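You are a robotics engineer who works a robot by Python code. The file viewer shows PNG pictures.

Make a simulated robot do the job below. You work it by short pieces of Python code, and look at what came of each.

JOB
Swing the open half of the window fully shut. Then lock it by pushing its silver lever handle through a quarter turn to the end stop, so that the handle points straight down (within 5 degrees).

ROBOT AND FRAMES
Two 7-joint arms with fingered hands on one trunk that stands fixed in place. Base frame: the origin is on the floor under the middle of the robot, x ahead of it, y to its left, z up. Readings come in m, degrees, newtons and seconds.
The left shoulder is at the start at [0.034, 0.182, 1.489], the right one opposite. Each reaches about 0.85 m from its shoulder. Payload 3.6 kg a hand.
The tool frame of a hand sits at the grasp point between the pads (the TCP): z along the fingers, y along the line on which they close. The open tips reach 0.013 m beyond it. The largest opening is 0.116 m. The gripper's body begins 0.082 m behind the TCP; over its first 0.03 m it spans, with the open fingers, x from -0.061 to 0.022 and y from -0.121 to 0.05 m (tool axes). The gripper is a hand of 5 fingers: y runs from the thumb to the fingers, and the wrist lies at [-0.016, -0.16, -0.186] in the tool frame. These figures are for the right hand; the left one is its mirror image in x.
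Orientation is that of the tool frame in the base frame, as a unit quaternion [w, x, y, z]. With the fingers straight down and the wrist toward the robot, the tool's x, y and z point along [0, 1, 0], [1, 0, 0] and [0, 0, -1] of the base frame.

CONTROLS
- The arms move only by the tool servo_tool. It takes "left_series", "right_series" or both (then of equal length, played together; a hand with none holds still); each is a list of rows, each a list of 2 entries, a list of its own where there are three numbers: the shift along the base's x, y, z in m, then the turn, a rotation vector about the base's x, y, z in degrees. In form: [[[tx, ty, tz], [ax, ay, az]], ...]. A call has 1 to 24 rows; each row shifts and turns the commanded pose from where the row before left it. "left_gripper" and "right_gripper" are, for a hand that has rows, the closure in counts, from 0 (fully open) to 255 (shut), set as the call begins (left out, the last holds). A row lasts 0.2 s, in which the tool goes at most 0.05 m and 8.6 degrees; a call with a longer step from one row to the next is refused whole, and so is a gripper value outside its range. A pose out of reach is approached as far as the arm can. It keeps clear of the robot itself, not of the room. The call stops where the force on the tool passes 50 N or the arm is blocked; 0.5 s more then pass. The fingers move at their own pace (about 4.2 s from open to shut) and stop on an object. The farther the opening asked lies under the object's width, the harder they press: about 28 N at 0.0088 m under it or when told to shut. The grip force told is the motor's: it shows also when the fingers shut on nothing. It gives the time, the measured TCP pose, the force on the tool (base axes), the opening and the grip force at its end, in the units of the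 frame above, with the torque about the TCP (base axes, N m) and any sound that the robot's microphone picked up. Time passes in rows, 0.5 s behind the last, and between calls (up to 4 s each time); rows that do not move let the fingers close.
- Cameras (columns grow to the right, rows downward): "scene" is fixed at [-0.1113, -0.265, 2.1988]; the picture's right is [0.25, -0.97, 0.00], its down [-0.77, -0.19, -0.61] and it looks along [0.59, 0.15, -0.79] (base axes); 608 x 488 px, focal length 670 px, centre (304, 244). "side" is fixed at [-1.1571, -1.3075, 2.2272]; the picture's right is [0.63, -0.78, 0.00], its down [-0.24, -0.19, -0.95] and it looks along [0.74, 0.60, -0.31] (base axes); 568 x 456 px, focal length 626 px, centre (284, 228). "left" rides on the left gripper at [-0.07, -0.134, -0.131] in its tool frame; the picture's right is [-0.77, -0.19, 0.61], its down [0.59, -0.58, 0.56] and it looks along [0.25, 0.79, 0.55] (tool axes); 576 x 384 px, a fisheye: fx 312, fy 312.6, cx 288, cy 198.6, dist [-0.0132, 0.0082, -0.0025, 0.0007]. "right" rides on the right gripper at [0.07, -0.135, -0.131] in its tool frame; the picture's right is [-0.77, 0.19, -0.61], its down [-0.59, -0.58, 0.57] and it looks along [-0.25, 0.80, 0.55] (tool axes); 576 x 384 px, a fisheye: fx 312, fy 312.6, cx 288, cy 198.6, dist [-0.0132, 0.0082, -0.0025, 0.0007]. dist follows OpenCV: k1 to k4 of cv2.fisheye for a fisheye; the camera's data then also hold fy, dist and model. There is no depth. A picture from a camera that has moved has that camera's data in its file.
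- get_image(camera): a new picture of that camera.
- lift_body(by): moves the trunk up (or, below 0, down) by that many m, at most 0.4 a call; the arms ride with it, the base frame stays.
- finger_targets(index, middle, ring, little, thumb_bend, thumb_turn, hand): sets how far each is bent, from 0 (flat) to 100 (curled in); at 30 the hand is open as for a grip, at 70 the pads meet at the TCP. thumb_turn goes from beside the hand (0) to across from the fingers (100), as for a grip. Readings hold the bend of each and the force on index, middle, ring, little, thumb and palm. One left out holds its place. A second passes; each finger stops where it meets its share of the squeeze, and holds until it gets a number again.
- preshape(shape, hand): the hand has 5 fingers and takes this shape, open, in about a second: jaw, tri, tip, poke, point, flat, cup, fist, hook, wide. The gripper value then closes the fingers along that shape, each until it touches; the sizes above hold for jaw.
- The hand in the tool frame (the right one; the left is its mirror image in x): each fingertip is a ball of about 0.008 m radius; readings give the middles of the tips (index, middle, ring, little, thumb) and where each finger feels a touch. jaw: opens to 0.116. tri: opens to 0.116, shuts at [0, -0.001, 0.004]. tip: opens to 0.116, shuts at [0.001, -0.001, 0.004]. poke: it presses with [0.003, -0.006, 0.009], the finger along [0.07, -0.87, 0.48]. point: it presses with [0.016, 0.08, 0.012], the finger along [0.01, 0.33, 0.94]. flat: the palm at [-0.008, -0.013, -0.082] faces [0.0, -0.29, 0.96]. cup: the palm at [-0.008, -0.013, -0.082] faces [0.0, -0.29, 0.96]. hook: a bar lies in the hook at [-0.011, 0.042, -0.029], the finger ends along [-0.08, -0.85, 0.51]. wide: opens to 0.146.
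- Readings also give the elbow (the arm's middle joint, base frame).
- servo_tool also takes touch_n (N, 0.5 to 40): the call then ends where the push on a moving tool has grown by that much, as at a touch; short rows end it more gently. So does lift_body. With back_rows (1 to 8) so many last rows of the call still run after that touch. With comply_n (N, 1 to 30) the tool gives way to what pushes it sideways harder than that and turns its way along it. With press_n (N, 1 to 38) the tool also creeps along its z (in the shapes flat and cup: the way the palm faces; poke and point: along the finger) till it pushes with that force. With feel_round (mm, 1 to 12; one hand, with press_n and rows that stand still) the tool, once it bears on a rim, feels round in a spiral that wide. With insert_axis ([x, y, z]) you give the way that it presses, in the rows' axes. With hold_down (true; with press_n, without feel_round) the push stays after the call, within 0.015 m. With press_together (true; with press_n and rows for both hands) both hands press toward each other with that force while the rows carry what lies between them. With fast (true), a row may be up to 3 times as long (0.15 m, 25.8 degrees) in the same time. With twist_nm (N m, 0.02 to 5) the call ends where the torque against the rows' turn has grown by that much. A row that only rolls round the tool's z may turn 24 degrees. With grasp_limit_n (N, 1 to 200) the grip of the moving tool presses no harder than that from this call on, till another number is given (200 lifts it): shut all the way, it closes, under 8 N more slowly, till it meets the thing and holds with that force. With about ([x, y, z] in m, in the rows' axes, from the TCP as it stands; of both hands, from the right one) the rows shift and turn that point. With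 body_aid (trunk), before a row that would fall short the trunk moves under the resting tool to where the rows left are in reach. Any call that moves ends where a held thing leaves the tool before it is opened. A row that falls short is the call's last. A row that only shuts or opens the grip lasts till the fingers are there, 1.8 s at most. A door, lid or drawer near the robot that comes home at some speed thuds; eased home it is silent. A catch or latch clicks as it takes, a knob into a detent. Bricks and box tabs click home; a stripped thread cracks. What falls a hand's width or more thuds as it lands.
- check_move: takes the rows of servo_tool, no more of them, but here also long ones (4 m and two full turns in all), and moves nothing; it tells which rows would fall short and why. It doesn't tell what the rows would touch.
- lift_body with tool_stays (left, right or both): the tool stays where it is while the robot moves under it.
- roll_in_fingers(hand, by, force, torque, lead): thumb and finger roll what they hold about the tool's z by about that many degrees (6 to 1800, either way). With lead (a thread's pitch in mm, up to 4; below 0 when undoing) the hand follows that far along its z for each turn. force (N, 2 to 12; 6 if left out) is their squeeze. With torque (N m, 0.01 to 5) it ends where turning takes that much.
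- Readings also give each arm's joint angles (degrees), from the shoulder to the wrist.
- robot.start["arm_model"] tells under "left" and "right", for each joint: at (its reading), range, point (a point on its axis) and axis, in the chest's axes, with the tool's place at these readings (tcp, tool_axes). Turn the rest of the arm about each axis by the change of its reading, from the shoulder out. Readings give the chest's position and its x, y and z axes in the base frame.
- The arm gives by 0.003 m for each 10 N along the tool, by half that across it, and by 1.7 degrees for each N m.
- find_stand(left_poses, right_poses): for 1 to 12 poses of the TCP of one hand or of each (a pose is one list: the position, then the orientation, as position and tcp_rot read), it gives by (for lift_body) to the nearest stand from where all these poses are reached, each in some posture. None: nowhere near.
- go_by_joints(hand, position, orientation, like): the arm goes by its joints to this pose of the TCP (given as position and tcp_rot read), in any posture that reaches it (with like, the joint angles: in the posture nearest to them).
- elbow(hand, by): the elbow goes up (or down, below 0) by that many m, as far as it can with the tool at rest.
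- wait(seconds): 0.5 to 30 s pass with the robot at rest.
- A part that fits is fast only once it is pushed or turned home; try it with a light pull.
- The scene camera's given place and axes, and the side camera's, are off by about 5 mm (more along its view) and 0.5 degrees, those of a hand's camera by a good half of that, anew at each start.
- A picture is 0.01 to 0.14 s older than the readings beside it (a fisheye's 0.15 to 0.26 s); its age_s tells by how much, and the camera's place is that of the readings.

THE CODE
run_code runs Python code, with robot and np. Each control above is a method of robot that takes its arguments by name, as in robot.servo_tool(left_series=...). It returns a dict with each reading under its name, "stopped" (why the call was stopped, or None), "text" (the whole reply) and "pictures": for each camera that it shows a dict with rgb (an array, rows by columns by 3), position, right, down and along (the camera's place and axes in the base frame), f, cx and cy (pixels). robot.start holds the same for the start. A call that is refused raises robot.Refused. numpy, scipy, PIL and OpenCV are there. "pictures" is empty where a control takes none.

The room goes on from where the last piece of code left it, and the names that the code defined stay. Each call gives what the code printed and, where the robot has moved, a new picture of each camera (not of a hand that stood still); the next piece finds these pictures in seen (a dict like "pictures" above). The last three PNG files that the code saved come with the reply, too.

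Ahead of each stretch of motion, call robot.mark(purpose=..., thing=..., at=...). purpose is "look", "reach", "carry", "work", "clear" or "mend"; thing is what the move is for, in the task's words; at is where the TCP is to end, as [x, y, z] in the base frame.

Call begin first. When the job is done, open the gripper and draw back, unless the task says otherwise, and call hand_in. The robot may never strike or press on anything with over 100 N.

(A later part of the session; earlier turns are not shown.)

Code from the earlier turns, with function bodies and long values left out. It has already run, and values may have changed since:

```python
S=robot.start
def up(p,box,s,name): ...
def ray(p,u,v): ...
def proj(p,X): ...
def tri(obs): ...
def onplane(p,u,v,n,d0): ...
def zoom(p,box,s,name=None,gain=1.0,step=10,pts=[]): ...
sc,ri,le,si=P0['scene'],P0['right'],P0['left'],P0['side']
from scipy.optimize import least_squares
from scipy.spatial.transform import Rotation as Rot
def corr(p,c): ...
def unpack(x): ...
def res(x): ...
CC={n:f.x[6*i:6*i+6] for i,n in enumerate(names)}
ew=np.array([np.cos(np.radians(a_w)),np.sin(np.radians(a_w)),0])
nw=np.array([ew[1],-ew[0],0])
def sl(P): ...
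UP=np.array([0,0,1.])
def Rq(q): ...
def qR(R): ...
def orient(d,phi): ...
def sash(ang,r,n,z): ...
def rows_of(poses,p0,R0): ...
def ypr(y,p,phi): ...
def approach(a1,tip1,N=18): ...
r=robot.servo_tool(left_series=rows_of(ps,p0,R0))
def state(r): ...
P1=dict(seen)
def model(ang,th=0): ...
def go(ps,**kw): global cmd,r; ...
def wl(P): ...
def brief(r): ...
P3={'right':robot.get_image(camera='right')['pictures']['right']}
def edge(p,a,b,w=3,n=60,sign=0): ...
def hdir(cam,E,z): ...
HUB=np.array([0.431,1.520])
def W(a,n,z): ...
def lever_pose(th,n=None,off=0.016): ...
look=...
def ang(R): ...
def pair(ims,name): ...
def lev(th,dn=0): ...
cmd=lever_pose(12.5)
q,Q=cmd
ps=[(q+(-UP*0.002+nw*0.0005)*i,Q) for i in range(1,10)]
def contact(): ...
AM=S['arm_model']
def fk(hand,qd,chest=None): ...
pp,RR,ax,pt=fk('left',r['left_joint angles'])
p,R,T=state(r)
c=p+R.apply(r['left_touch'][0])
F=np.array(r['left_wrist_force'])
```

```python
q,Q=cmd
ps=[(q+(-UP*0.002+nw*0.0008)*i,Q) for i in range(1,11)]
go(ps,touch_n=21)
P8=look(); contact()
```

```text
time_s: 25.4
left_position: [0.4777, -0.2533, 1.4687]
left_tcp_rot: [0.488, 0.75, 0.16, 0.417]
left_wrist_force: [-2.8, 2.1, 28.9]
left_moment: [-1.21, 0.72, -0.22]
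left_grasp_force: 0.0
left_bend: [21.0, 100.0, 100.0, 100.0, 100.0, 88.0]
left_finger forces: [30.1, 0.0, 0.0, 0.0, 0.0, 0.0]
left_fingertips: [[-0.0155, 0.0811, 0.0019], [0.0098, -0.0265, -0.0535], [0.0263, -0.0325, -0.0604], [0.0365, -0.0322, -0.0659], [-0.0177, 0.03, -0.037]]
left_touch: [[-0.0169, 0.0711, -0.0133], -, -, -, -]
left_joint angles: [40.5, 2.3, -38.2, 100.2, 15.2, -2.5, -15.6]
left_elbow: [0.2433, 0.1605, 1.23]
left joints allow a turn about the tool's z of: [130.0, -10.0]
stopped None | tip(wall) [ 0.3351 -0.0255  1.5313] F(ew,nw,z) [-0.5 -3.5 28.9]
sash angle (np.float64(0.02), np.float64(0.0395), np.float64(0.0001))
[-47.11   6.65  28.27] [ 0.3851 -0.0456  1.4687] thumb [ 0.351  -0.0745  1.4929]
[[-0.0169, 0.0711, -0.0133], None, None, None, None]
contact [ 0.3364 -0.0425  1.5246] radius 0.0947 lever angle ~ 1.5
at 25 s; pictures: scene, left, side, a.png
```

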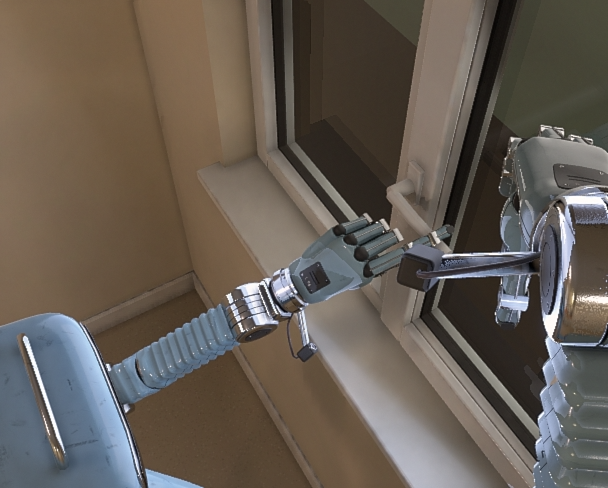

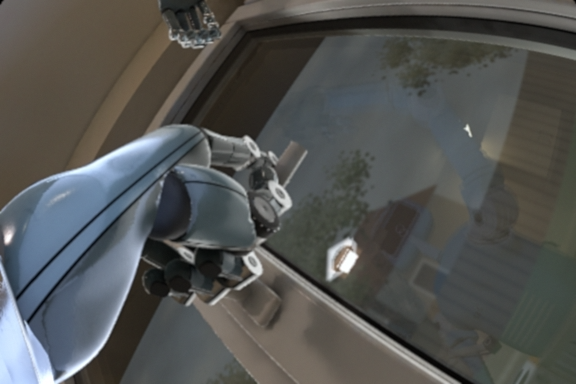

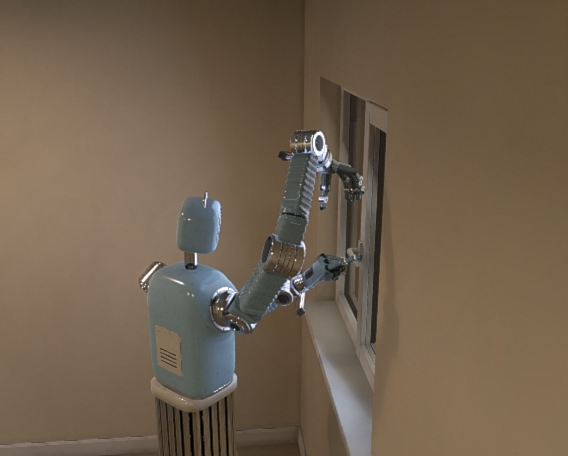

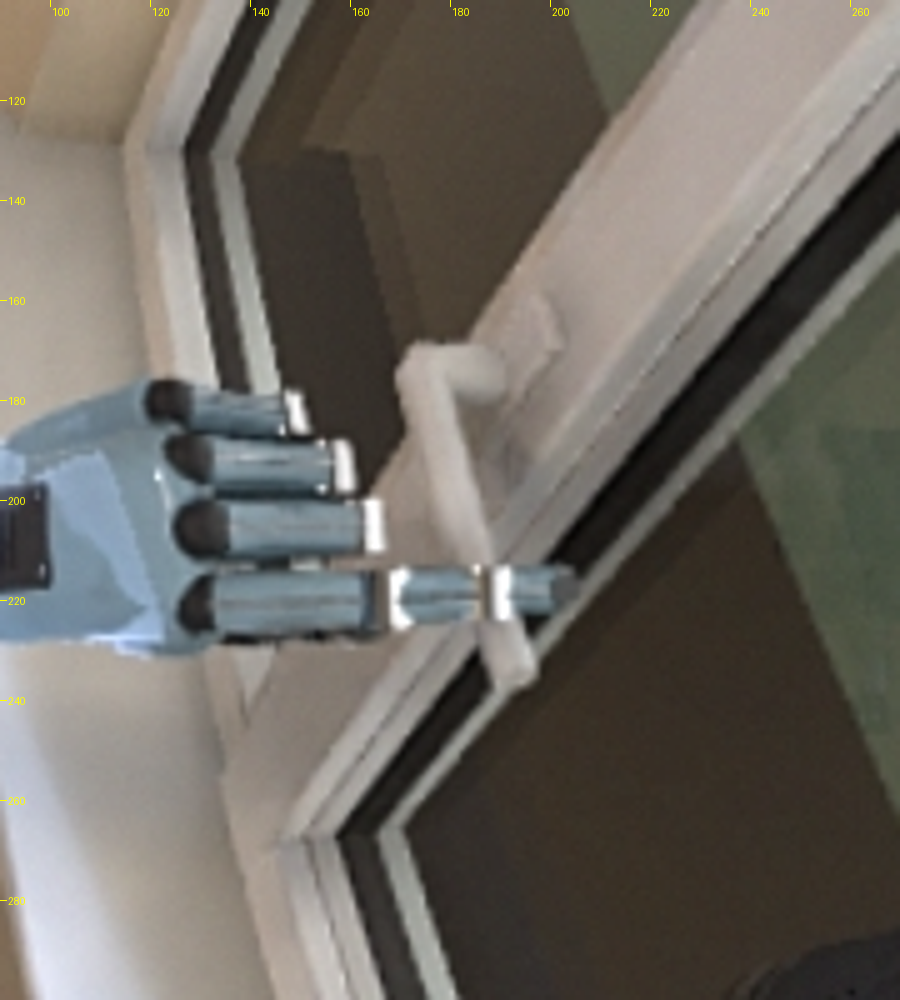

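```python
def step_about(q,Q,cT,dp,drv):
    c=q+Q.apply(cT); Q2=Rot.from_rotvec(np.radians(drv))*Q
    return c+dp-Q2.apply(cT),Q2
cT=np.array([-0.0169,0.0711,-0.0133])
ps=[]; q,Q=cmd
for i in range(9):
    q,Q=step_about(q,Q,cT,-UP*0.002+nw*0.0009,ew*0.5); ps.append((q,Q))
print(ang(cmd[1]),ang(Q))
go(ps,touch_n=12)
P9=look(); contact()
```

```text
[-46.98   5.62  29.54] [-46.97   1.12  29.4 ]
time_s: 27.6
left_position: [0.4759, -0.2522, 1.4553]
left_tcp_rot: [0.473, 0.769, 0.153, 0.401]
left_wrist_force: [-9.3, 9.7, 29.3]
left_moment: [-1.63, 0.41, -0.65]
left_grasp_force: 0.0
left_bend: [23.0, 100.0, 100.0, 100.0, 100.0, 88.0]
left_finger forces: [32.0, 0.1, 0.0, 0.0, 0.0, 0.0]
left_fingertips: [[-0.0154, 0.0763, 0.0045], [0.0098, -0.0265, -0.0535], [0.0263, -0.0325, -0.0604], [0.0365, -0.0322, -0.0659], [-0.0177, 0.03, -0.037]]
left_touch: [[-0.0167, 0.0677, -0.0108], -, -, -, -]
left_joint angles: [40.8, 4.0, -39.3, 101.0, 16.5, -4.8, -14.3]
left_elbow: [0.2489, 0.1699, 1.2326]
left joints allow a turn about the tool's z of: [120.0, -10.0]
stopped None | tip(wall) [ 0.3366 -0.0238  1.5119] F(ew,nw,z) [  0.2 -13.4  29.3]
sash angle (np.float64(0.04), np.float64(0.0396), np.float64(0.0011))
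[-48.24   3.42  28.28] [ 0.3846 -0.0477  1.4553] thumb [ 0.351  -0.0759  1.481 ]
[[-0.0167, 0.0677, -0.0108], None, None, None, None]
contact [ 0.3376 -0.0408  1.5075] radius 0.0942 lever angle ~ 11.9
at 28 s; pictures: scene, left, side, a.png
```

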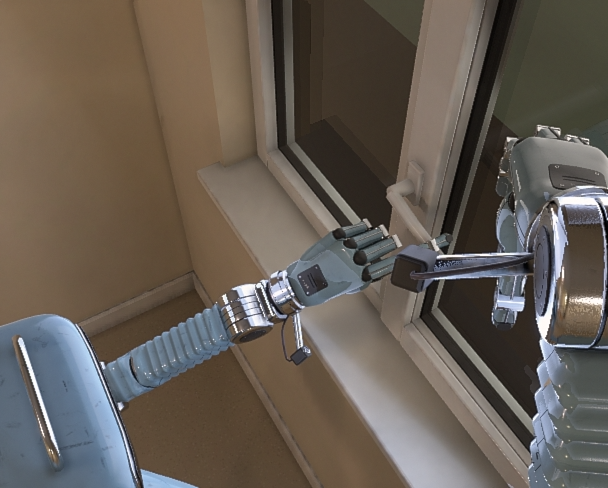

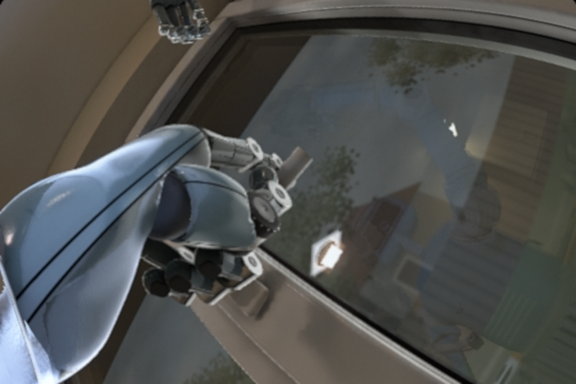

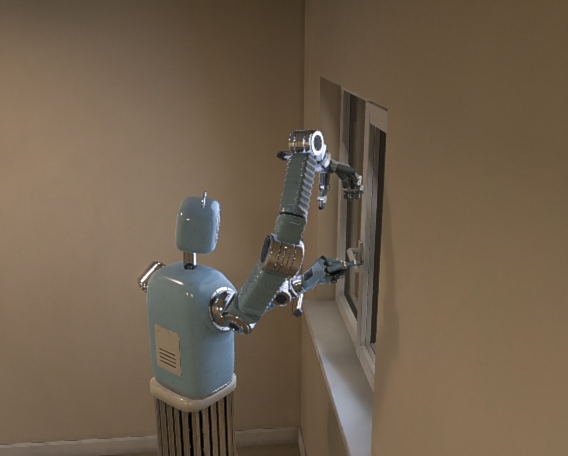

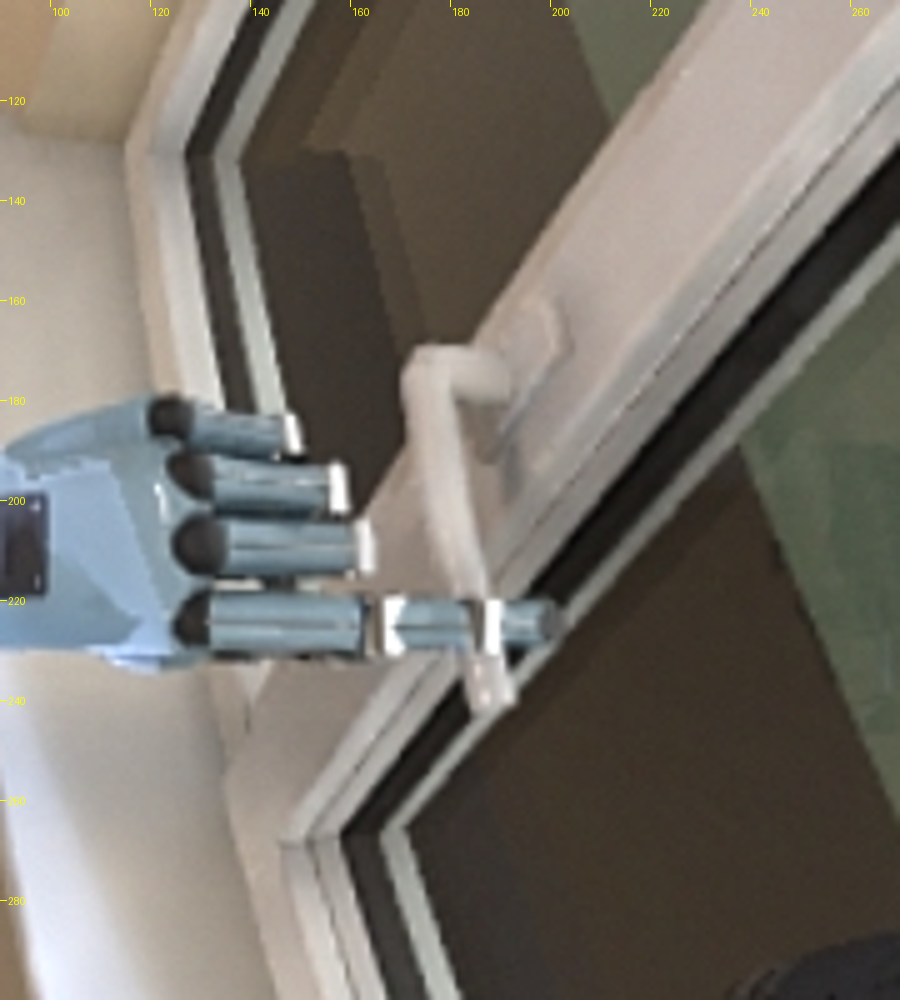

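```python
print(r['chest position'],r['chest axes'],r['right_position'])
st={5:([0.4742,-0.244,1.4778],[0.445,0.77,0.147,0.433],[-0.2,-2.5,17.5],[-0.0196,0.0693,-0.0097],[42.1,5.0,-37.4,106.8,15.3,-12.8,-15.7]),
6:([0.4767,-0.2489,1.4791],[0.45,0.767,0.144,0.434],[-5.2,3.7,13.4],[-0.018,0.0689,-0.0104],[43.3,5.0,-37.7,104.5,15.9,-10.6,-15.6]),
7:([0.4757,-0.2515,1.48],[0.477,0.756,0.155,0.422],[-1.8,-0.5,18.2],[-0.0206,0.0629,-0.0072],[41.6,2.9,-37.4,103.1,15.4,-6.9,-15.5]),
8:([0.4777,-0.2533,1.4687],[0.488,0.75,0.16,0.417],[-2.8,2.1,28.9],[-0.0169,0.0711,-0.0133],[40.5,2.3,-38.2,100.2,15.2,-2.5,-15.6]),
9:([0.4759,-0.2522,1.4553],[0.473,0.769,0.153,0.401],[-9.3,9.7,29.3],[-0.0167,0.0677,-0.0108],[40.8,4.0,-39.3,101.0,16.5,-4.8,-14.3])}
def defl(qj,F,tT,cc):
    p,R,ax,pt=fk('left',qj); c=p+R.apply(tT)
    ax=np.r_[ax,np.eye(3)]; pt=np.r_[pt,[[0,0,1.1]]*3]
    d=np.array([cc[i]*(ax[i]@np.cross(c-pt[i],F)) for i in range(10)])
    return sum(np.radians(d[i])*np.cross(ax[i],p-pt[i]) for i in range(10)),d@ax
def undef(k,cc):
    p,q,F,t,qj=st[k]; dp,dr=defl(qj,np.array(F),t,cc); return np.array(p)-dp,Rot.from_rotvec(np.radians(-dr))*Rq(q)
q8,Q8=np.array(st[7][0]),Rq(st[7][1]); q9,Q9=step_about(q8,Q8,cT,9*(-UP*0.002+nw*0.0009),ew*4.5)
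moves=[(5,6,nw*0.01,np.zeros(3)),(7,8,-UP*0.02+nw*0.008,np.zeros(3)),(8,9,q9-q8,ew*4.5)]
prior=np.log([.02,.02,.04,.04,.3,.4,1.0,.005,.005,.005])
def rs(x):
    cc=np.exp(x); o=list((x-prior)/1.0)
    for a,b,dp,dr in moves:
        pa,Ra=undef(a,cc); pb,Rb=undef(b,cc)
        o+=list((pb-pa-dp)/0.0008)+list((np.degrees((Rb*Ra.inv()).as_rotvec())-dr)/0.2)
    return np.array(o)
ft=least_squares(rs,prior); cc=np.exp(ft.x); print(cc.round(3),rs(ft.x)[10:].round(1))
pu,Ru=undef(9,cc); print(wl(pu),ang(Ru),wl(pu+Ru.apply(st[9][3])),wl(cmd[0]),ang(cmd[1]))
```

```text
[-0.0034, 0.0037, 1.4555] [[1.0, 0.0003, 0.0001], [-0.0003, 1.0, -0.0031], [-0.0001, 0.0031, 1.0]] [0.2525, -0.3398, 1.7675]
[0.008 0.013 0.047 0.117 0.717 0.141 0.837 0.114 0.004 0.005] [-4.4  1.6  0.1 -0.9 -2.4 -1.3  0.3 -0.4 -0.8 -0.2  1.4  2.  -2.   2.5
 -2.   0.1 -3.3 -3.3]
[ 0.3865 -0.03    1.427 ] [-46.32  -0.41  30.92] [ 0.3374 -0.0182  1.4763] [ 0.385  -0.0365  1.4425] [-46.97   1.12  29.4 ]
at 28 s; pictures: none, as the robot has not moved
```

```python
def plan_arc(th1,step=3,k=0.001,dn=0,roll=0.65,fr=-1.0):
    p,R,T=state(r); cT=np.array(r['left_touch'][0]); c=p+R.apply(cT); w=wl(c)
    d=HUB-w[[0,2]]; rr=np.linalg.norm(d); th0=np.degrees(np.arctan2(d[1],d[0])+np.arcsin(0.007/rr))
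    A=-np.array(r['left_wrist_force']); hub=W(HUB[0],w[1],HUB[1])
    er=lambda t:-np.cos(np.radians(t))*ew-np.sin(np.radians(t))*UP
    et=lambda t:np.sin(np.radians(t))*ew-np.cos(np.radians(t))*UP
    ft_,fr_=A@et(th0),A@er(th0); print('th0',round(th0,1),'tangential',round(ft_,1),'radial',round(fr_,1),'inward',round(A@nw,1))
    q0,Q0=cmd; c0=q0+Q0.apply(cT); N=max(1,int(np.ceil((th1-th0)/step))); ps=[]
    for i in range(1,N+1):
        s=i/N; t=th0+(th1-th0)*s; Rz=Rot.from_rotvec(nw*np.radians(t-th0)); s2=min(1,2*s)
        dc=hub+Rz.apply(c-hub)-c+k*(ft_*(et(t)-et(th0))+(fr_+(fr-fr_)*s2*0.6)*er(t)-fr_*er(th0))+nw*dn*s
        Q=Rot.from_rotvec(nw*np.radians(t-th0)*roll)*Q0
        ps.append((c0+dc-Q.apply(cT),Q))
    print('end',wl(c0),wl(c0+dc),ang(Q))
    return ps
ps=plan_arc(45,dn=-0.001)
assert wl(ps[-1][0])[2]<wl(cmd[0])[2] and ang(ps[-1][1])[2]>40
chk=robot.check_move(left_series=rows_of(ps,*cmd))['text']; print(chk)
if chk.startswith('every'):
    go(ps,touch_n=14)
    P10=look(); contact()
```

```text
th0 11.9 tangential 28.6 radial 6.3 inward 13.4
end [ 0.3371 -0.0265  1.4934] [ 0.3782 -0.0275  1.4521] [-47.26   0.42  50.92]
every row is in reach
left fingertips at the last pose, as now bent (base frame): [[0.503, -0.288, 1.443], [0.497, -0.169, 1.416], [0.5, -0.156, 1.427], [0.5, -0.148, 1.437], [0.481, -0.233, 1.423]]
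time_s: 29.9
left_position: [0.4895, -0.2429, 1.4456]
left_tcp_rot: [0.436, 0.765, 0.081, 0.466]
left_wrist_force: [-8.2, -4.7, 12.2]
left_moment: [-0.35, 0.2, -0.14]
left_grasp_force: 0.1
left_bend: [29.0, 100.0, 100.0, 100.0, 100.0, 88.0]
left_finger forces: [15.8, 0.0, 0.1, 0.1, 0.0, 0.0]
left_fingertips: [[-0.0192, 0.0655, 0.0097], [0.0098, -0.0265, -0.0535], [0.0263, -0.0325, -0.0604], [0.0365, -0.0322, -0.0659], [-0.0177, 0.03, -0.037]]
left_touch: [[-0.0199, 0.0585, -0.0058], -, -, -, -]
left_joint angles: [48.3, 15.4, -44.8, 99.5, 18.6, 1.1, -13.8]
left_elbow: [0.2838, 0.2158, 1.2696]
left joints allow a turn about the tool's z of: [130.0, -30.0]
stopped in row 9 (left hand): the force on the tool changed by as much as was asked; the commanded pose now lies on the row's line, as far along as the tool got
stopped stopped in row 9 (left hand): the force on the tool changed by as much as was asked; the commanded pose now lies on the row's line, as far along as the tool got | tip(wall) [ 0.3464 -0.0203  1.4801] F(ew,nw,z) [-9.1 -2.4 12.2]
sash angle (np.float64(0.03), np.float64(0.0395), np.float64(0.0001))
[-50.04   3.75  40.17] [ 0.4008 -0.0447  1.4456] thumb [ 0.3633 -0.074   1.4634]
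[[-0.0199, 0.0585, -0.0058], None, None, None, None]
contact [ 0.3481 -0.037   1.4774] radius 0.0932 lever angle ~ 31.5
at 30 s; pictures: scene, right, left, side, a.png
```

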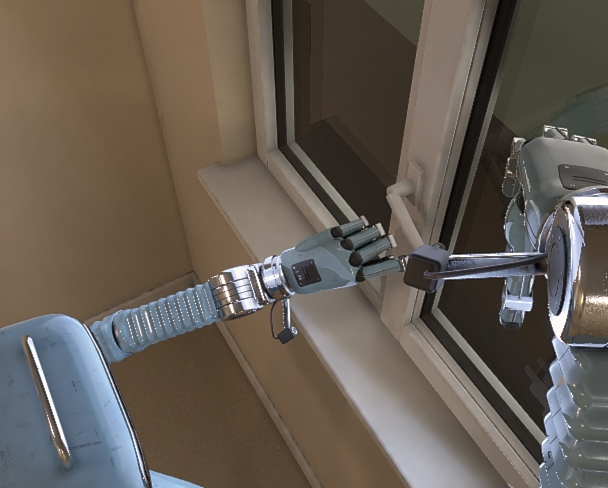

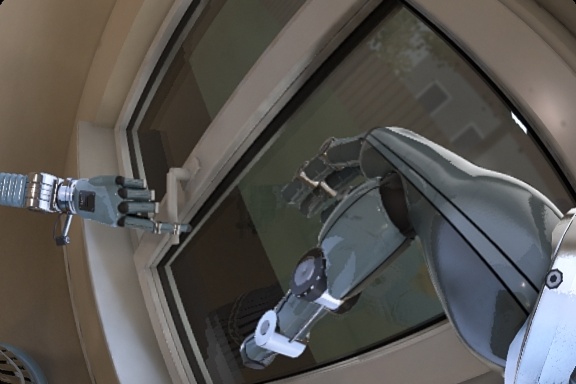

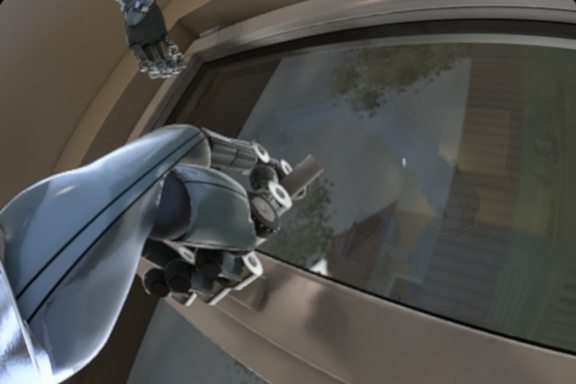

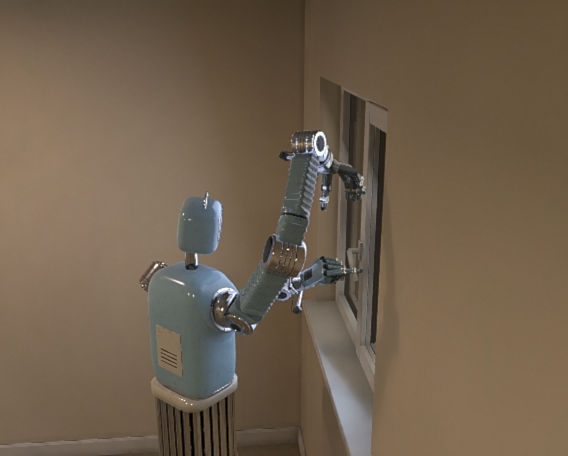

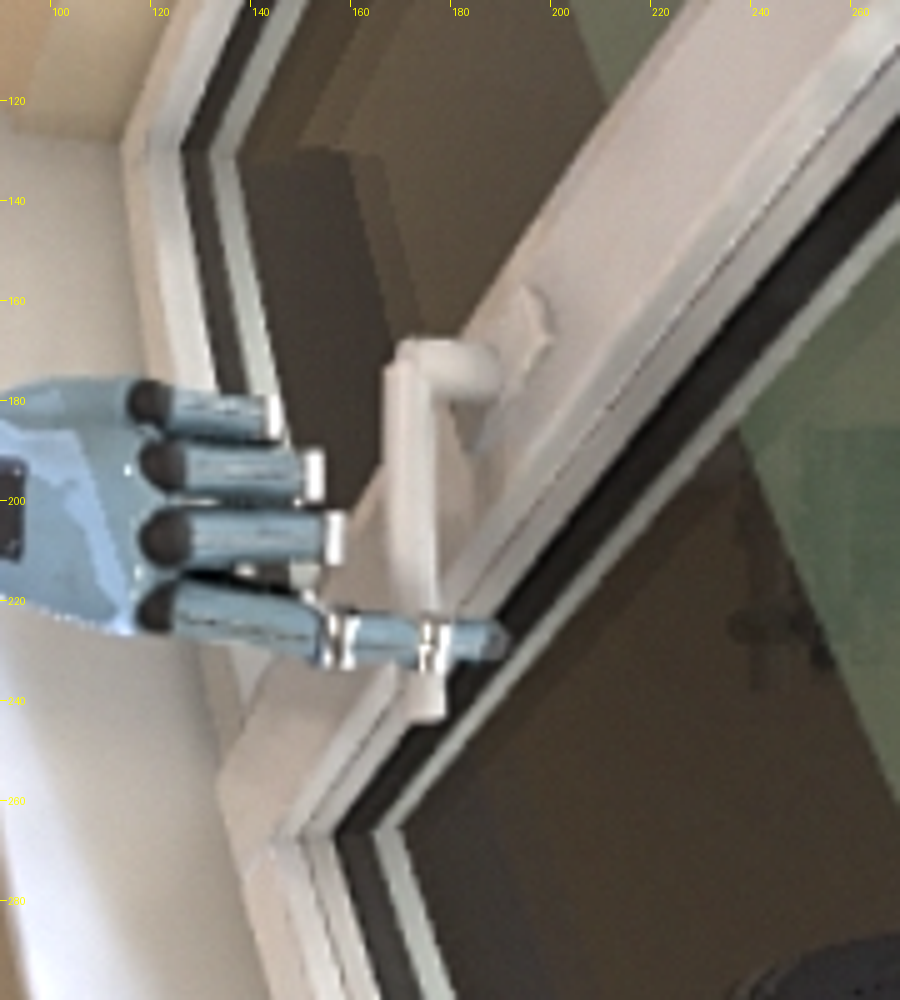

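```python
def plan_arc(th1,step=2.5,k=0.001,dn=0,roll=0.85,fr=-1.0,ftan=None,dyaw=0,dpitch=0,pre=0):
    p,R,T=state(r); cT=np.array(r['left_touch'][0]); c=p+R.apply(cT); w=wl(c)
    d=HUB-w[[0,2]]; rr=np.linalg.norm(d); th0=np.degrees(np.arctan2(d[1],d[0])+np.arcsin(0.007/rr))
    A=-np.array(r['left_wrist_force']); hub=W(HUB[0],w[1],HUB[1])
    er=lambda t:-np.cos(np.radians(t))*ew-np.sin(np.radians(t))*UP
    et=lambda t:np.sin(np.radians(t))*ew-np.cos(np.radians(t))*UP
    ft_,fr_=A@et(th0),A@er(th0); print('th0',round(th0,1),'tangential',round(ft_,1),'radial',round(fr_,1),'inward',round(A@nw,1))
    if ftan is None: ftan=ft_
    q0,Q0=cmd; c0=q0+Q0.apply(cT); N=max(1,int(np.ceil((th1-th0)/step))); ps=[]
    for i in range(1,N+pre+1):
        s=max(0,(i-pre)/N); t=th0+(th1-th0)*s; Rz=Rot.from_rotvec(nw*np.radians(t-th0)); s2=min(1,i/pre) if pre else min(1,2*s)
        dc=hub+Rz.apply(c-hub)-c+k*((ft_+(ftan-ft_)*s2)*et(t)-ft_*et(th0)+(fr_+(fr-fr_)*s2*0.6)*er(t)-fr_*er(th0))+nw*dn*s2
        Q=Rot.from_rotvec(np.radians(UP*dyaw-ew*dpitch)*s)*Rot.from_rotvec(nw*np.radians(t-th0)*roll)*Q0
        ps.append((c0+dc-Q.apply(cT),Q))
    print('end',wl(c0),wl(c0+dc),ang(Q))
    return ps
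ps=plan_arc(66,dn=0.005,ftan=29,pre=4,dyaw=2)
chk=robot.check_move(left_series=rows_of(ps,*cmd))['text']; print(chk)
if chk.startswith('every'):
    go(ps)
    P11=look(); contact()
```

```text
th0 31.5 tangential 15.2 radial -1.4 inward 2.4
end [ 0.3481 -0.037   1.4774] [ 0.4046 -0.032   1.4394] [-49.26   0.93  69.38]
every row is in reach
left fingertips at the last pose, as now bent (base frame): [[0.521, -0.261, 1.43], [0.513, -0.145, 1.434], [0.513, -0.134, 1.448], [0.511, -0.129, 1.459], [0.496, -0.208, 1.425]]
time_s: 34.0
left_position: [0.5206, -0.2114, 1.4374]
left_tcp_rot: [0.299, 0.733, -0.078, 0.606]
left_wrist_force: [-25.3, -18.1, 9.8]
left_moment: [-0.39, 0.24, -0.55]
left_grasp_force: 0.1
left_bend: [23.0, 100.0, 100.0, 100.0, 100.0, 88.0]
left_finger forces: [32.5, 0.0, 0.0, 0.0, 0.0, 0.0]
left_fingertips: [[-0.017, 0.0773, 0.0046], [0.0098, -0.0265, -0.0535], [0.0263, -0.0325, -0.0604], [0.0365, -0.0322, -0.0659], [-0.0177, 0.03, -0.037]]
left_touch: [[-0.0183, 0.0697, -0.0111], -, -, -, -]
left_joint angles: [66.5, 34.9, -59.9, 96.3, 15.7, 8.6, -12.1]
left_elbow: [0.3267, 0.2853, 1.3833]
left joints allow a turn about the tool's z of: [100.0, -60.0]
stopped None | tip(wall) [ 0.3699 -0.0223  1.4477] F(ew,nw,z) [-30.7  -5.    9.8]
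sash angle (np.float64(0.03), np.float64(0.0396), np.float64(0.0001))
[-50.66   1.3   69.32] [ 0.4451 -0.0452  1.4374] thumb [ 0.4033 -0.074   1.4344]
[[-0.0183, 0.0697, -0.0111], None, None, None, None]
contact [ 0.3728 -0.0394  1.4452] radius 0.0948 lever angle ~ 56.4
at 34 s; pictures: scene, right, left, side, a.png
```

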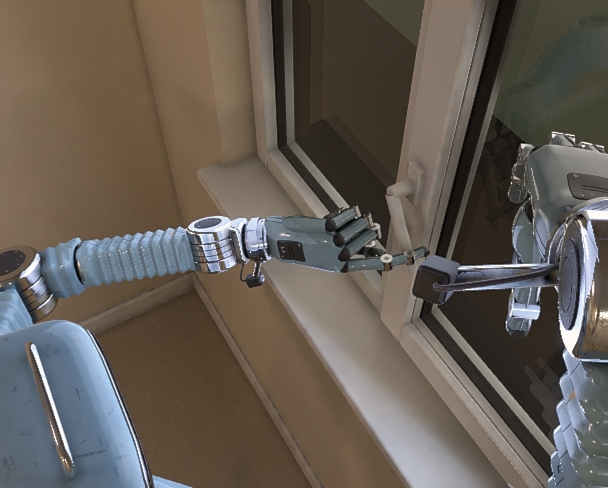

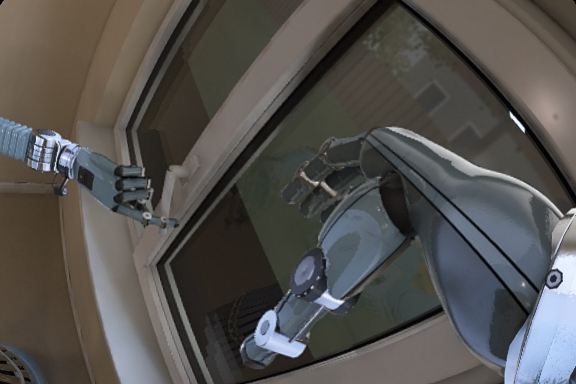

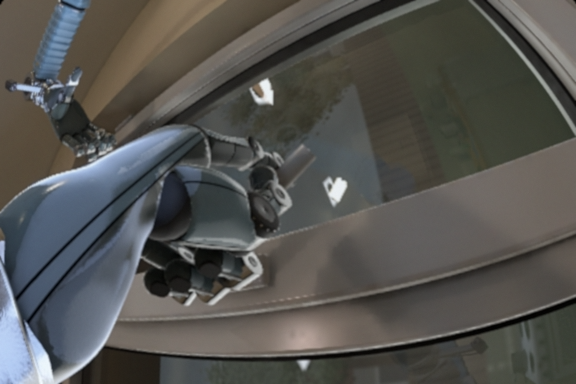

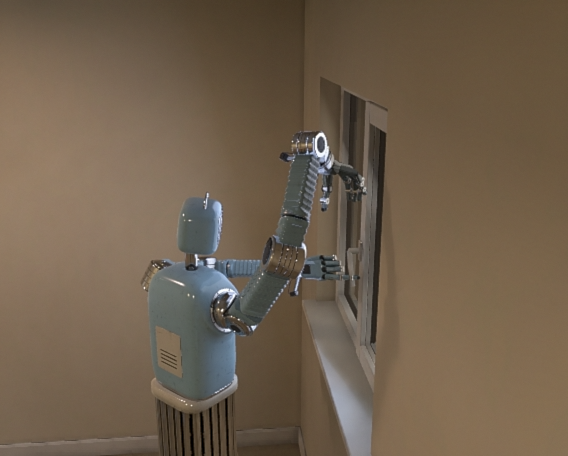

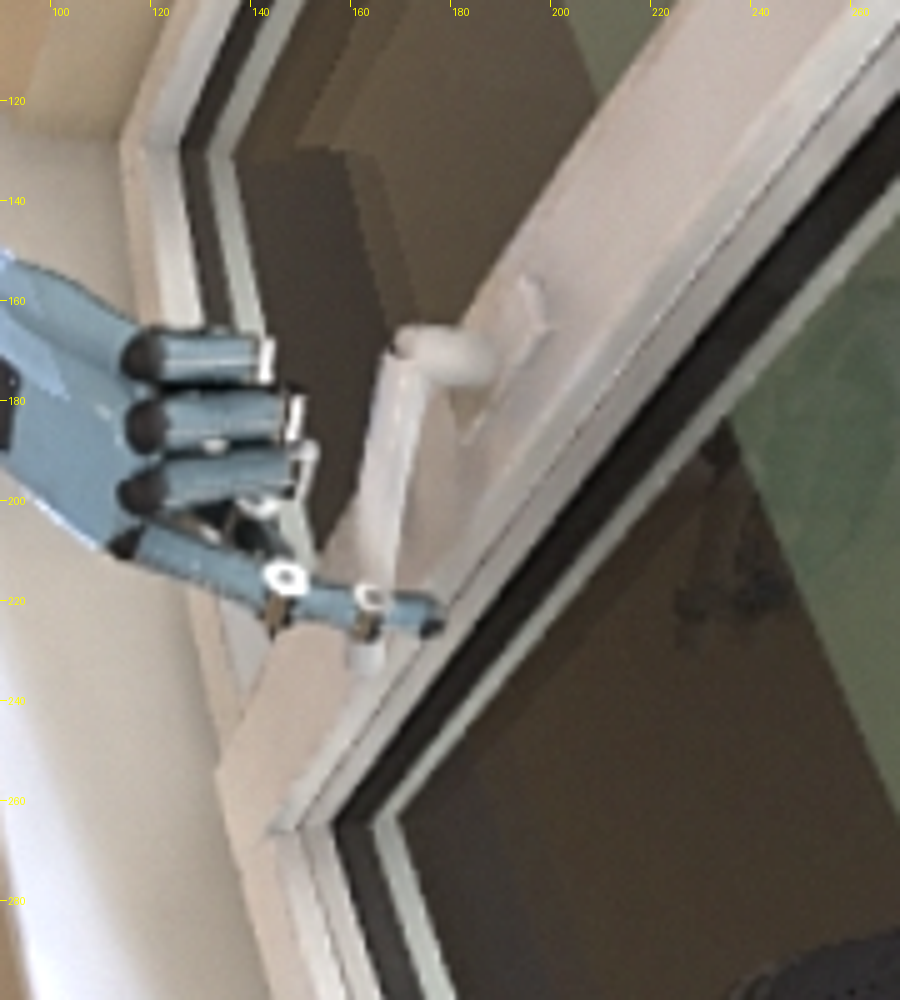

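```python
ps=plan_arc(90,dn=0.002,roll=0.55,dyaw=2,fr=0)
chk=robot.check_move(left_series=rows_of(ps,*cmd))['text']; print(chk)
if chk.startswith('every'):
    go(ps)
    P12=look(); contact()
```

```text
th0 56.4 tangential 31.0 radial -8.9 inward 5.0
end [ 0.3938 -0.0342  1.4452] [ 0.4453 -0.0322  1.4388] [-47.35  -0.39  87.84]
every row is in reach
left fingertips at the last pose, as now bent (base frame): [[0.549, -0.232, 1.43], [0.544, -0.113, 1.455], [0.541, -0.105, 1.471], [0.536, -0.103, 1.482], [0.534, -0.172, 1.428]]
time_s: 37.3
left_position: [0.5531, -0.1767, 1.442]
left_tcp_rot: [0.189, 0.69, -0.179, 0.676]
left_wrist_force: [-30.7, -15.9, -9.2]
left_moment: [0.27, 0.02, -0.89]
left_grasp_force: 0.1
left_bend: [23.0, 100.0, 100.0, 100.0, 100.0, 88.0]
left_finger forces: [34.7, 0.0, 0.0, 0.0, 0.0, 0.0]
left_fingertips: [[-0.017, 0.0773, 0.0046], [0.0098, -0.0265, -0.0535], [0.0263, -0.0325, -0.0604], [0.0365, -0.0322, -0.0659], [-0.0177, 0.03, -0.037]]
left_touch: [[-0.0159, 0.0693, -0.0124], -, -, -, -]
left_joint angles: [80.6, 44.2, -72.9, 93.2, 11.4, 13.4, -10.5]
left_elbow: [0.3316, 0.3107, 1.4696]
left joints allow a turn about the tool's z of: [90.0, -90.0]
stopped None | tip(wall) [ 0.4188 -0.0226  1.4264] F(ew,nw,z) [-33.  -10.3  -9.2]
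sash angle (np.float64(0.02), np.float64(0.0395), np.float64(0.0001))
[-49.52  -1.05  88.69] [ 0.4926 -0.047   1.442 ] thumb [ 0.4536 -0.075   1.4254]
[[-0.0159, 0.0693, -0.0124], None, None, None, None]
contact [ 0.4221 -0.041   1.4276] radius 0.0928 lever angle ~ 88.8
at 37 s; pictures: scene, left, side, a.png
```

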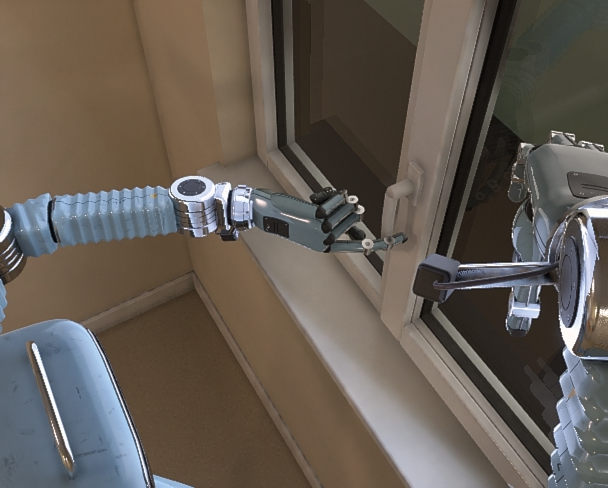

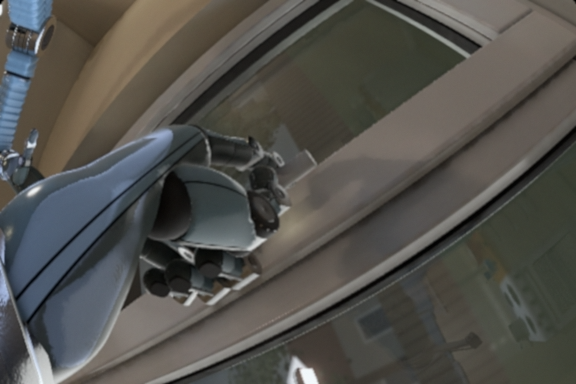

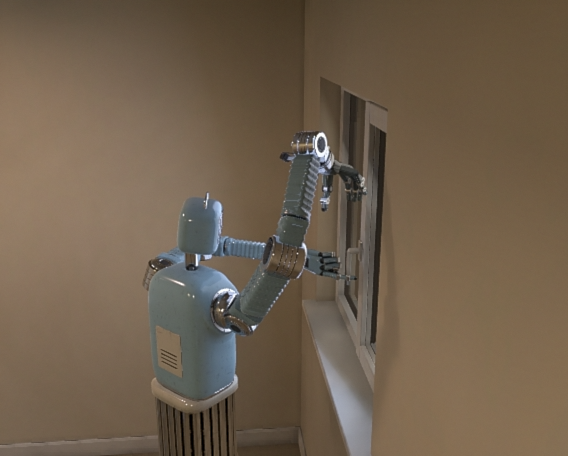

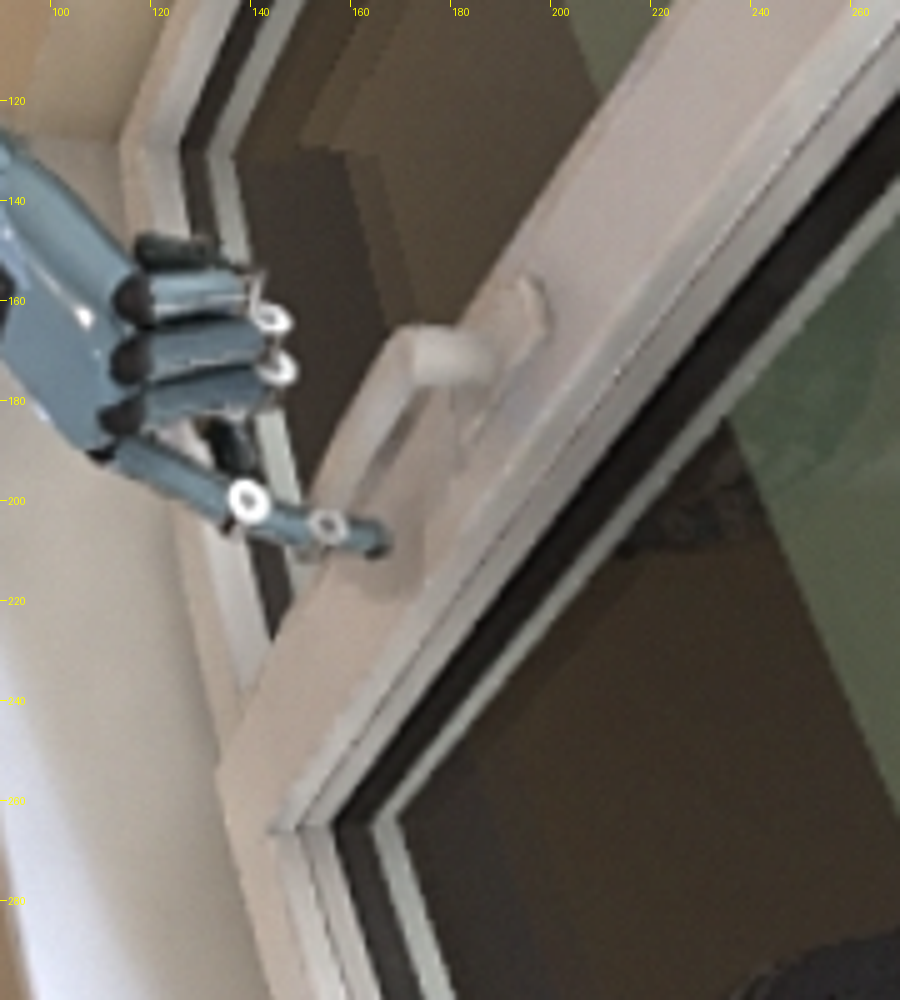

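```python
q,Q=cmd
ps=[(q+(ew*0.002-UP*0.0008)*i,Q) for i in range(1,5)]
go(ps); contact()
P13=look()
zoom(corr(P13['scene'],CC['scene']),(360,150,440,270),8,'b.png',1.8,20,lev(90))
```

```text
time_s: 38.3
left_position: [0.5559, -0.1749, 1.4401]
left_tcp_rot: [0.19, 0.689, -0.181, 0.675]
left_wrist_force: [-34.2, -18.6, -8.6]
left_moment: [0.2, 0.08, -0.92]
left_grasp_force: 0.0
left_bend: [22.0, 100.0, 100.0, 100.0, 100.0, 88.0]
left_finger forces: [39.5, 0.0, 0.0, 0.0, 0.0, 0.0]
left_fingertips: [[-0.0152, 0.0799, 0.0032], [0.0098, -0.0265, -0.0535], [0.0263, -0.0325, -0.0604], [0.0365, -0.0322, -0.0659], [-0.0177, 0.03, -0.037]]
left_touch: [[-0.0148, 0.0702, -0.0131], -, -, -, -]
left_joint angles: [80.4, 44.2, -73.0, 92.1, 11.2, 14.7, -10.5]
left_elbow: [0.3312, 0.3105, 1.4688]
left joints allow a turn about the tool's z of: [90.0, -90.0]
stopped None | tip(wall) [ 0.4191 -0.0229  1.4263] F(ew,nw,z) [-37.4 -10.9  -8.6]
[-49.79  -1.1   88.76] [ 0.4959 -0.0463  1.4401] thumb [ 0.457  -0.0745  1.4235]
[[-0.0148, 0.0702, -0.0131], None, None, None, None]
contact [ 0.4244 -0.0411  1.4267] radius 0.0935 lever angle ~ 90.2
sash angle (np.float64(0.02), np.float64(0.0395), np.float64(0.0001))
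at 38 s; pictures: scene, side, a.png, b.png
```

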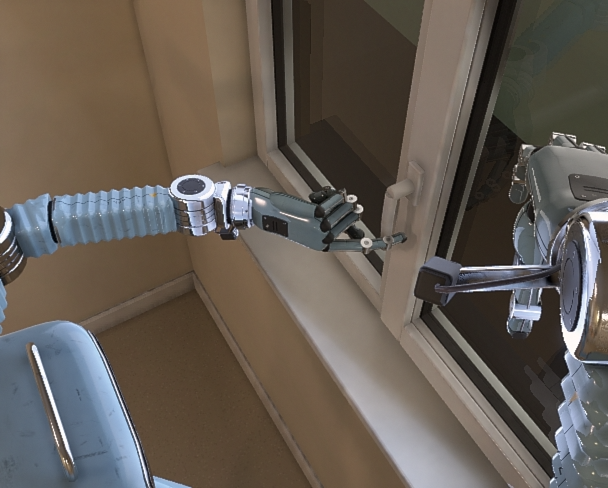

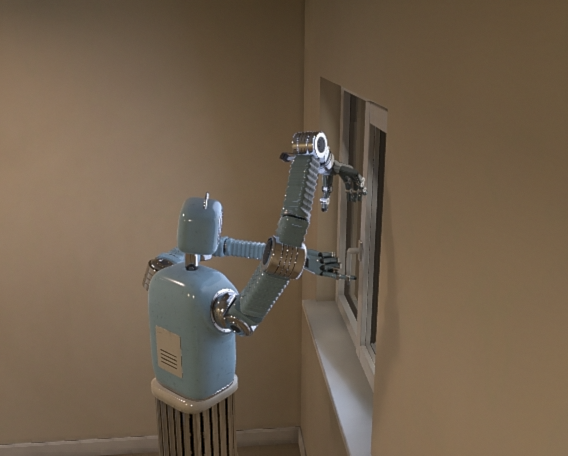

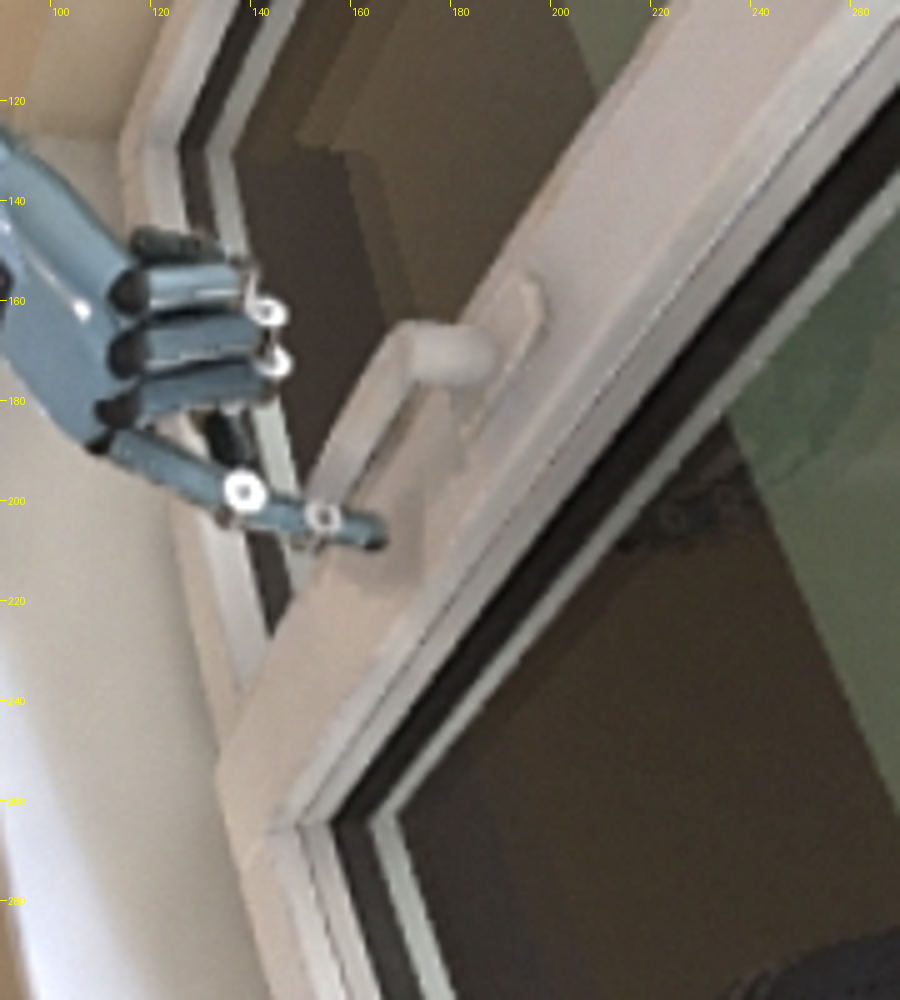

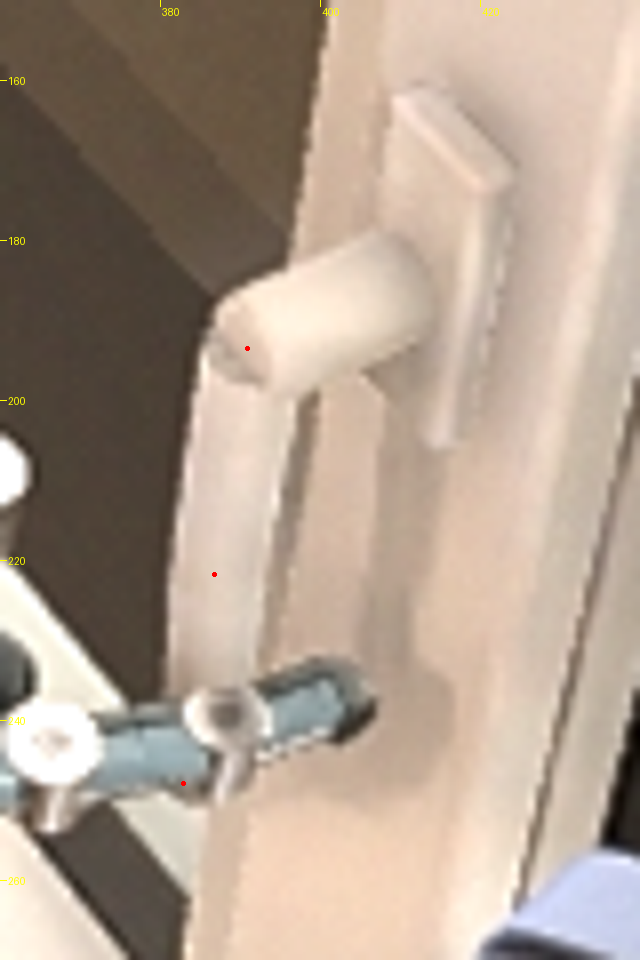

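```python
q,Q=cmd
B=[np.zeros(3),-ew*0.055-nw*0.018-UP*0.005,-ew*0.068-nw*0.022-UP*0.006,-ew*0.06-nw*0.125-UP*0.002]
N=13; ps=[]
for i in range(1,N+1):
    u=i/N; s=0.4*u+0.6*(3*u*u-2*u**3)
    ps.append((q+3*(1-s)**2*s*B[1]+3*(1-s)*s*s*B[2]+s**3*B[3],Q))
chk=robot.check_move(left_series=rows_of(ps,*cmd))['text']; print(chk)
if chk.startswith('every'):
    robot.mark(purpose="clear",thing="silver lever handle",at=ps[-1][0].tolist())
    go(ps)
    if not r['stopped']:
        r=robot.preshape(shape="jaw",hand="left"); brief(r)
        print([wl(t) for t in state(r)[2]])
    P14=look()
    P14['left']=robot.get_image(camera='left')['pictures']['left']
    zoom(corr(P14['scene'],CC['scene']),(360,150,440,270),8,'b.png',1.8,20,lev(90)+lev(85)[2:])
    zoom(P14['left'],(120,40,400,280),4,'c.png',1.6,20,lev(90)+lev(85)[2:])
```

```text
every row is in reach
left fingertips at the last pose, as now bent (base frame): [[0.422, -0.183, 1.427], [0.419, -0.061, 1.45], [0.416, -0.054, 1.466], [0.411, -0.051, 1.477], [0.409, -0.12, 1.423]]
time_s: 41.4
left_position: [0.4547, -0.1099, 1.4402]
left_tcp_rot: [0.168, 0.692, -0.155, 0.685]
left_wrist_force: [-0.4, -0.5, -0.3]
left_moment: [0.0, 0.02, -0.01]
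left_grasp_force: 0.0
left_bend: [23.0, 100.0, 100.0, 100.0, 100.0, 88.0]
left_finger forces: [0.1, 0.0, 0.0, 0.1, 0.0, 0.0]
left_fingertips: [[-0.0156, 0.0767, 0.0042], [0.0098, -0.0265, -0.0535], [0.0263, -0.0325, -0.0604], [0.0365, -0.0322, -0.0659], [-0.0177, 0.03, -0.037]]
left_joint angles: [68.3, 59.5, -63.2, 125.4, 9.8, -4.6, -12.2]
left_elbow: [0.276, 0.3955, 1.4482]
left joints allow a turn about the tool's z of: [80.0, -80.0]
stopped None | tip(wall) [ 0.3982 -0.1349  1.4261] F(ew,nw,z) [-0.6  0.1 -0.3]
time_s: 42.3
left_position: [0.4551, -0.1099, 1.4397]
left_tcp_rot: [0.168, 0.692, -0.155, 0.685]
left_wrist_force: [0.9, -0.3, -1.4]
left_moment: [-0.02, -0.02, -0.01]
left_grasp_force: 0.1
left_bend: [30.0, 33.0, 39.0, 38.0, 36.0, 97.0]
left_finger forces: [0.1, 0.0, 0.1, 0.1, 0.0, 0.0]
left_fingertips: [[-0.009, 0.0659, 0.0053], [0.01, 0.0614, 0.0071], [0.0282, 0.0549, 0.0029], [0.0442, 0.0573, -0.012], [-0.0013, -0.0635, 0.0054]]
left_joint angles: [68.4, 59.5, -63.3, 125.3, 9.8, -4.5, -12.3]
left_elbow: [0.2759, 0.3952, 1.4486]
stopped None | tip(wall) [ 0.4092 -0.1371  1.432 ] F(ew,nw,z) [ 0.4  0.8 -1.4]
[array([ 0.4092, -0.1371,  1.432 ]), array([ 0.4144, -0.1369,  1.4509]), array([ 0.4196, -0.143 ,  1.469 ]), array([ 0.4129, -0.1563,  1.4851]), array([ 0.5318, -0.1788,  1.4371])]
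sash angle (np.float64(0.23), np.float64(0.0396), np.float64(0.0001))
at 43 s; pictures: scene, right, left, side, a.png, b.png, c.png
```

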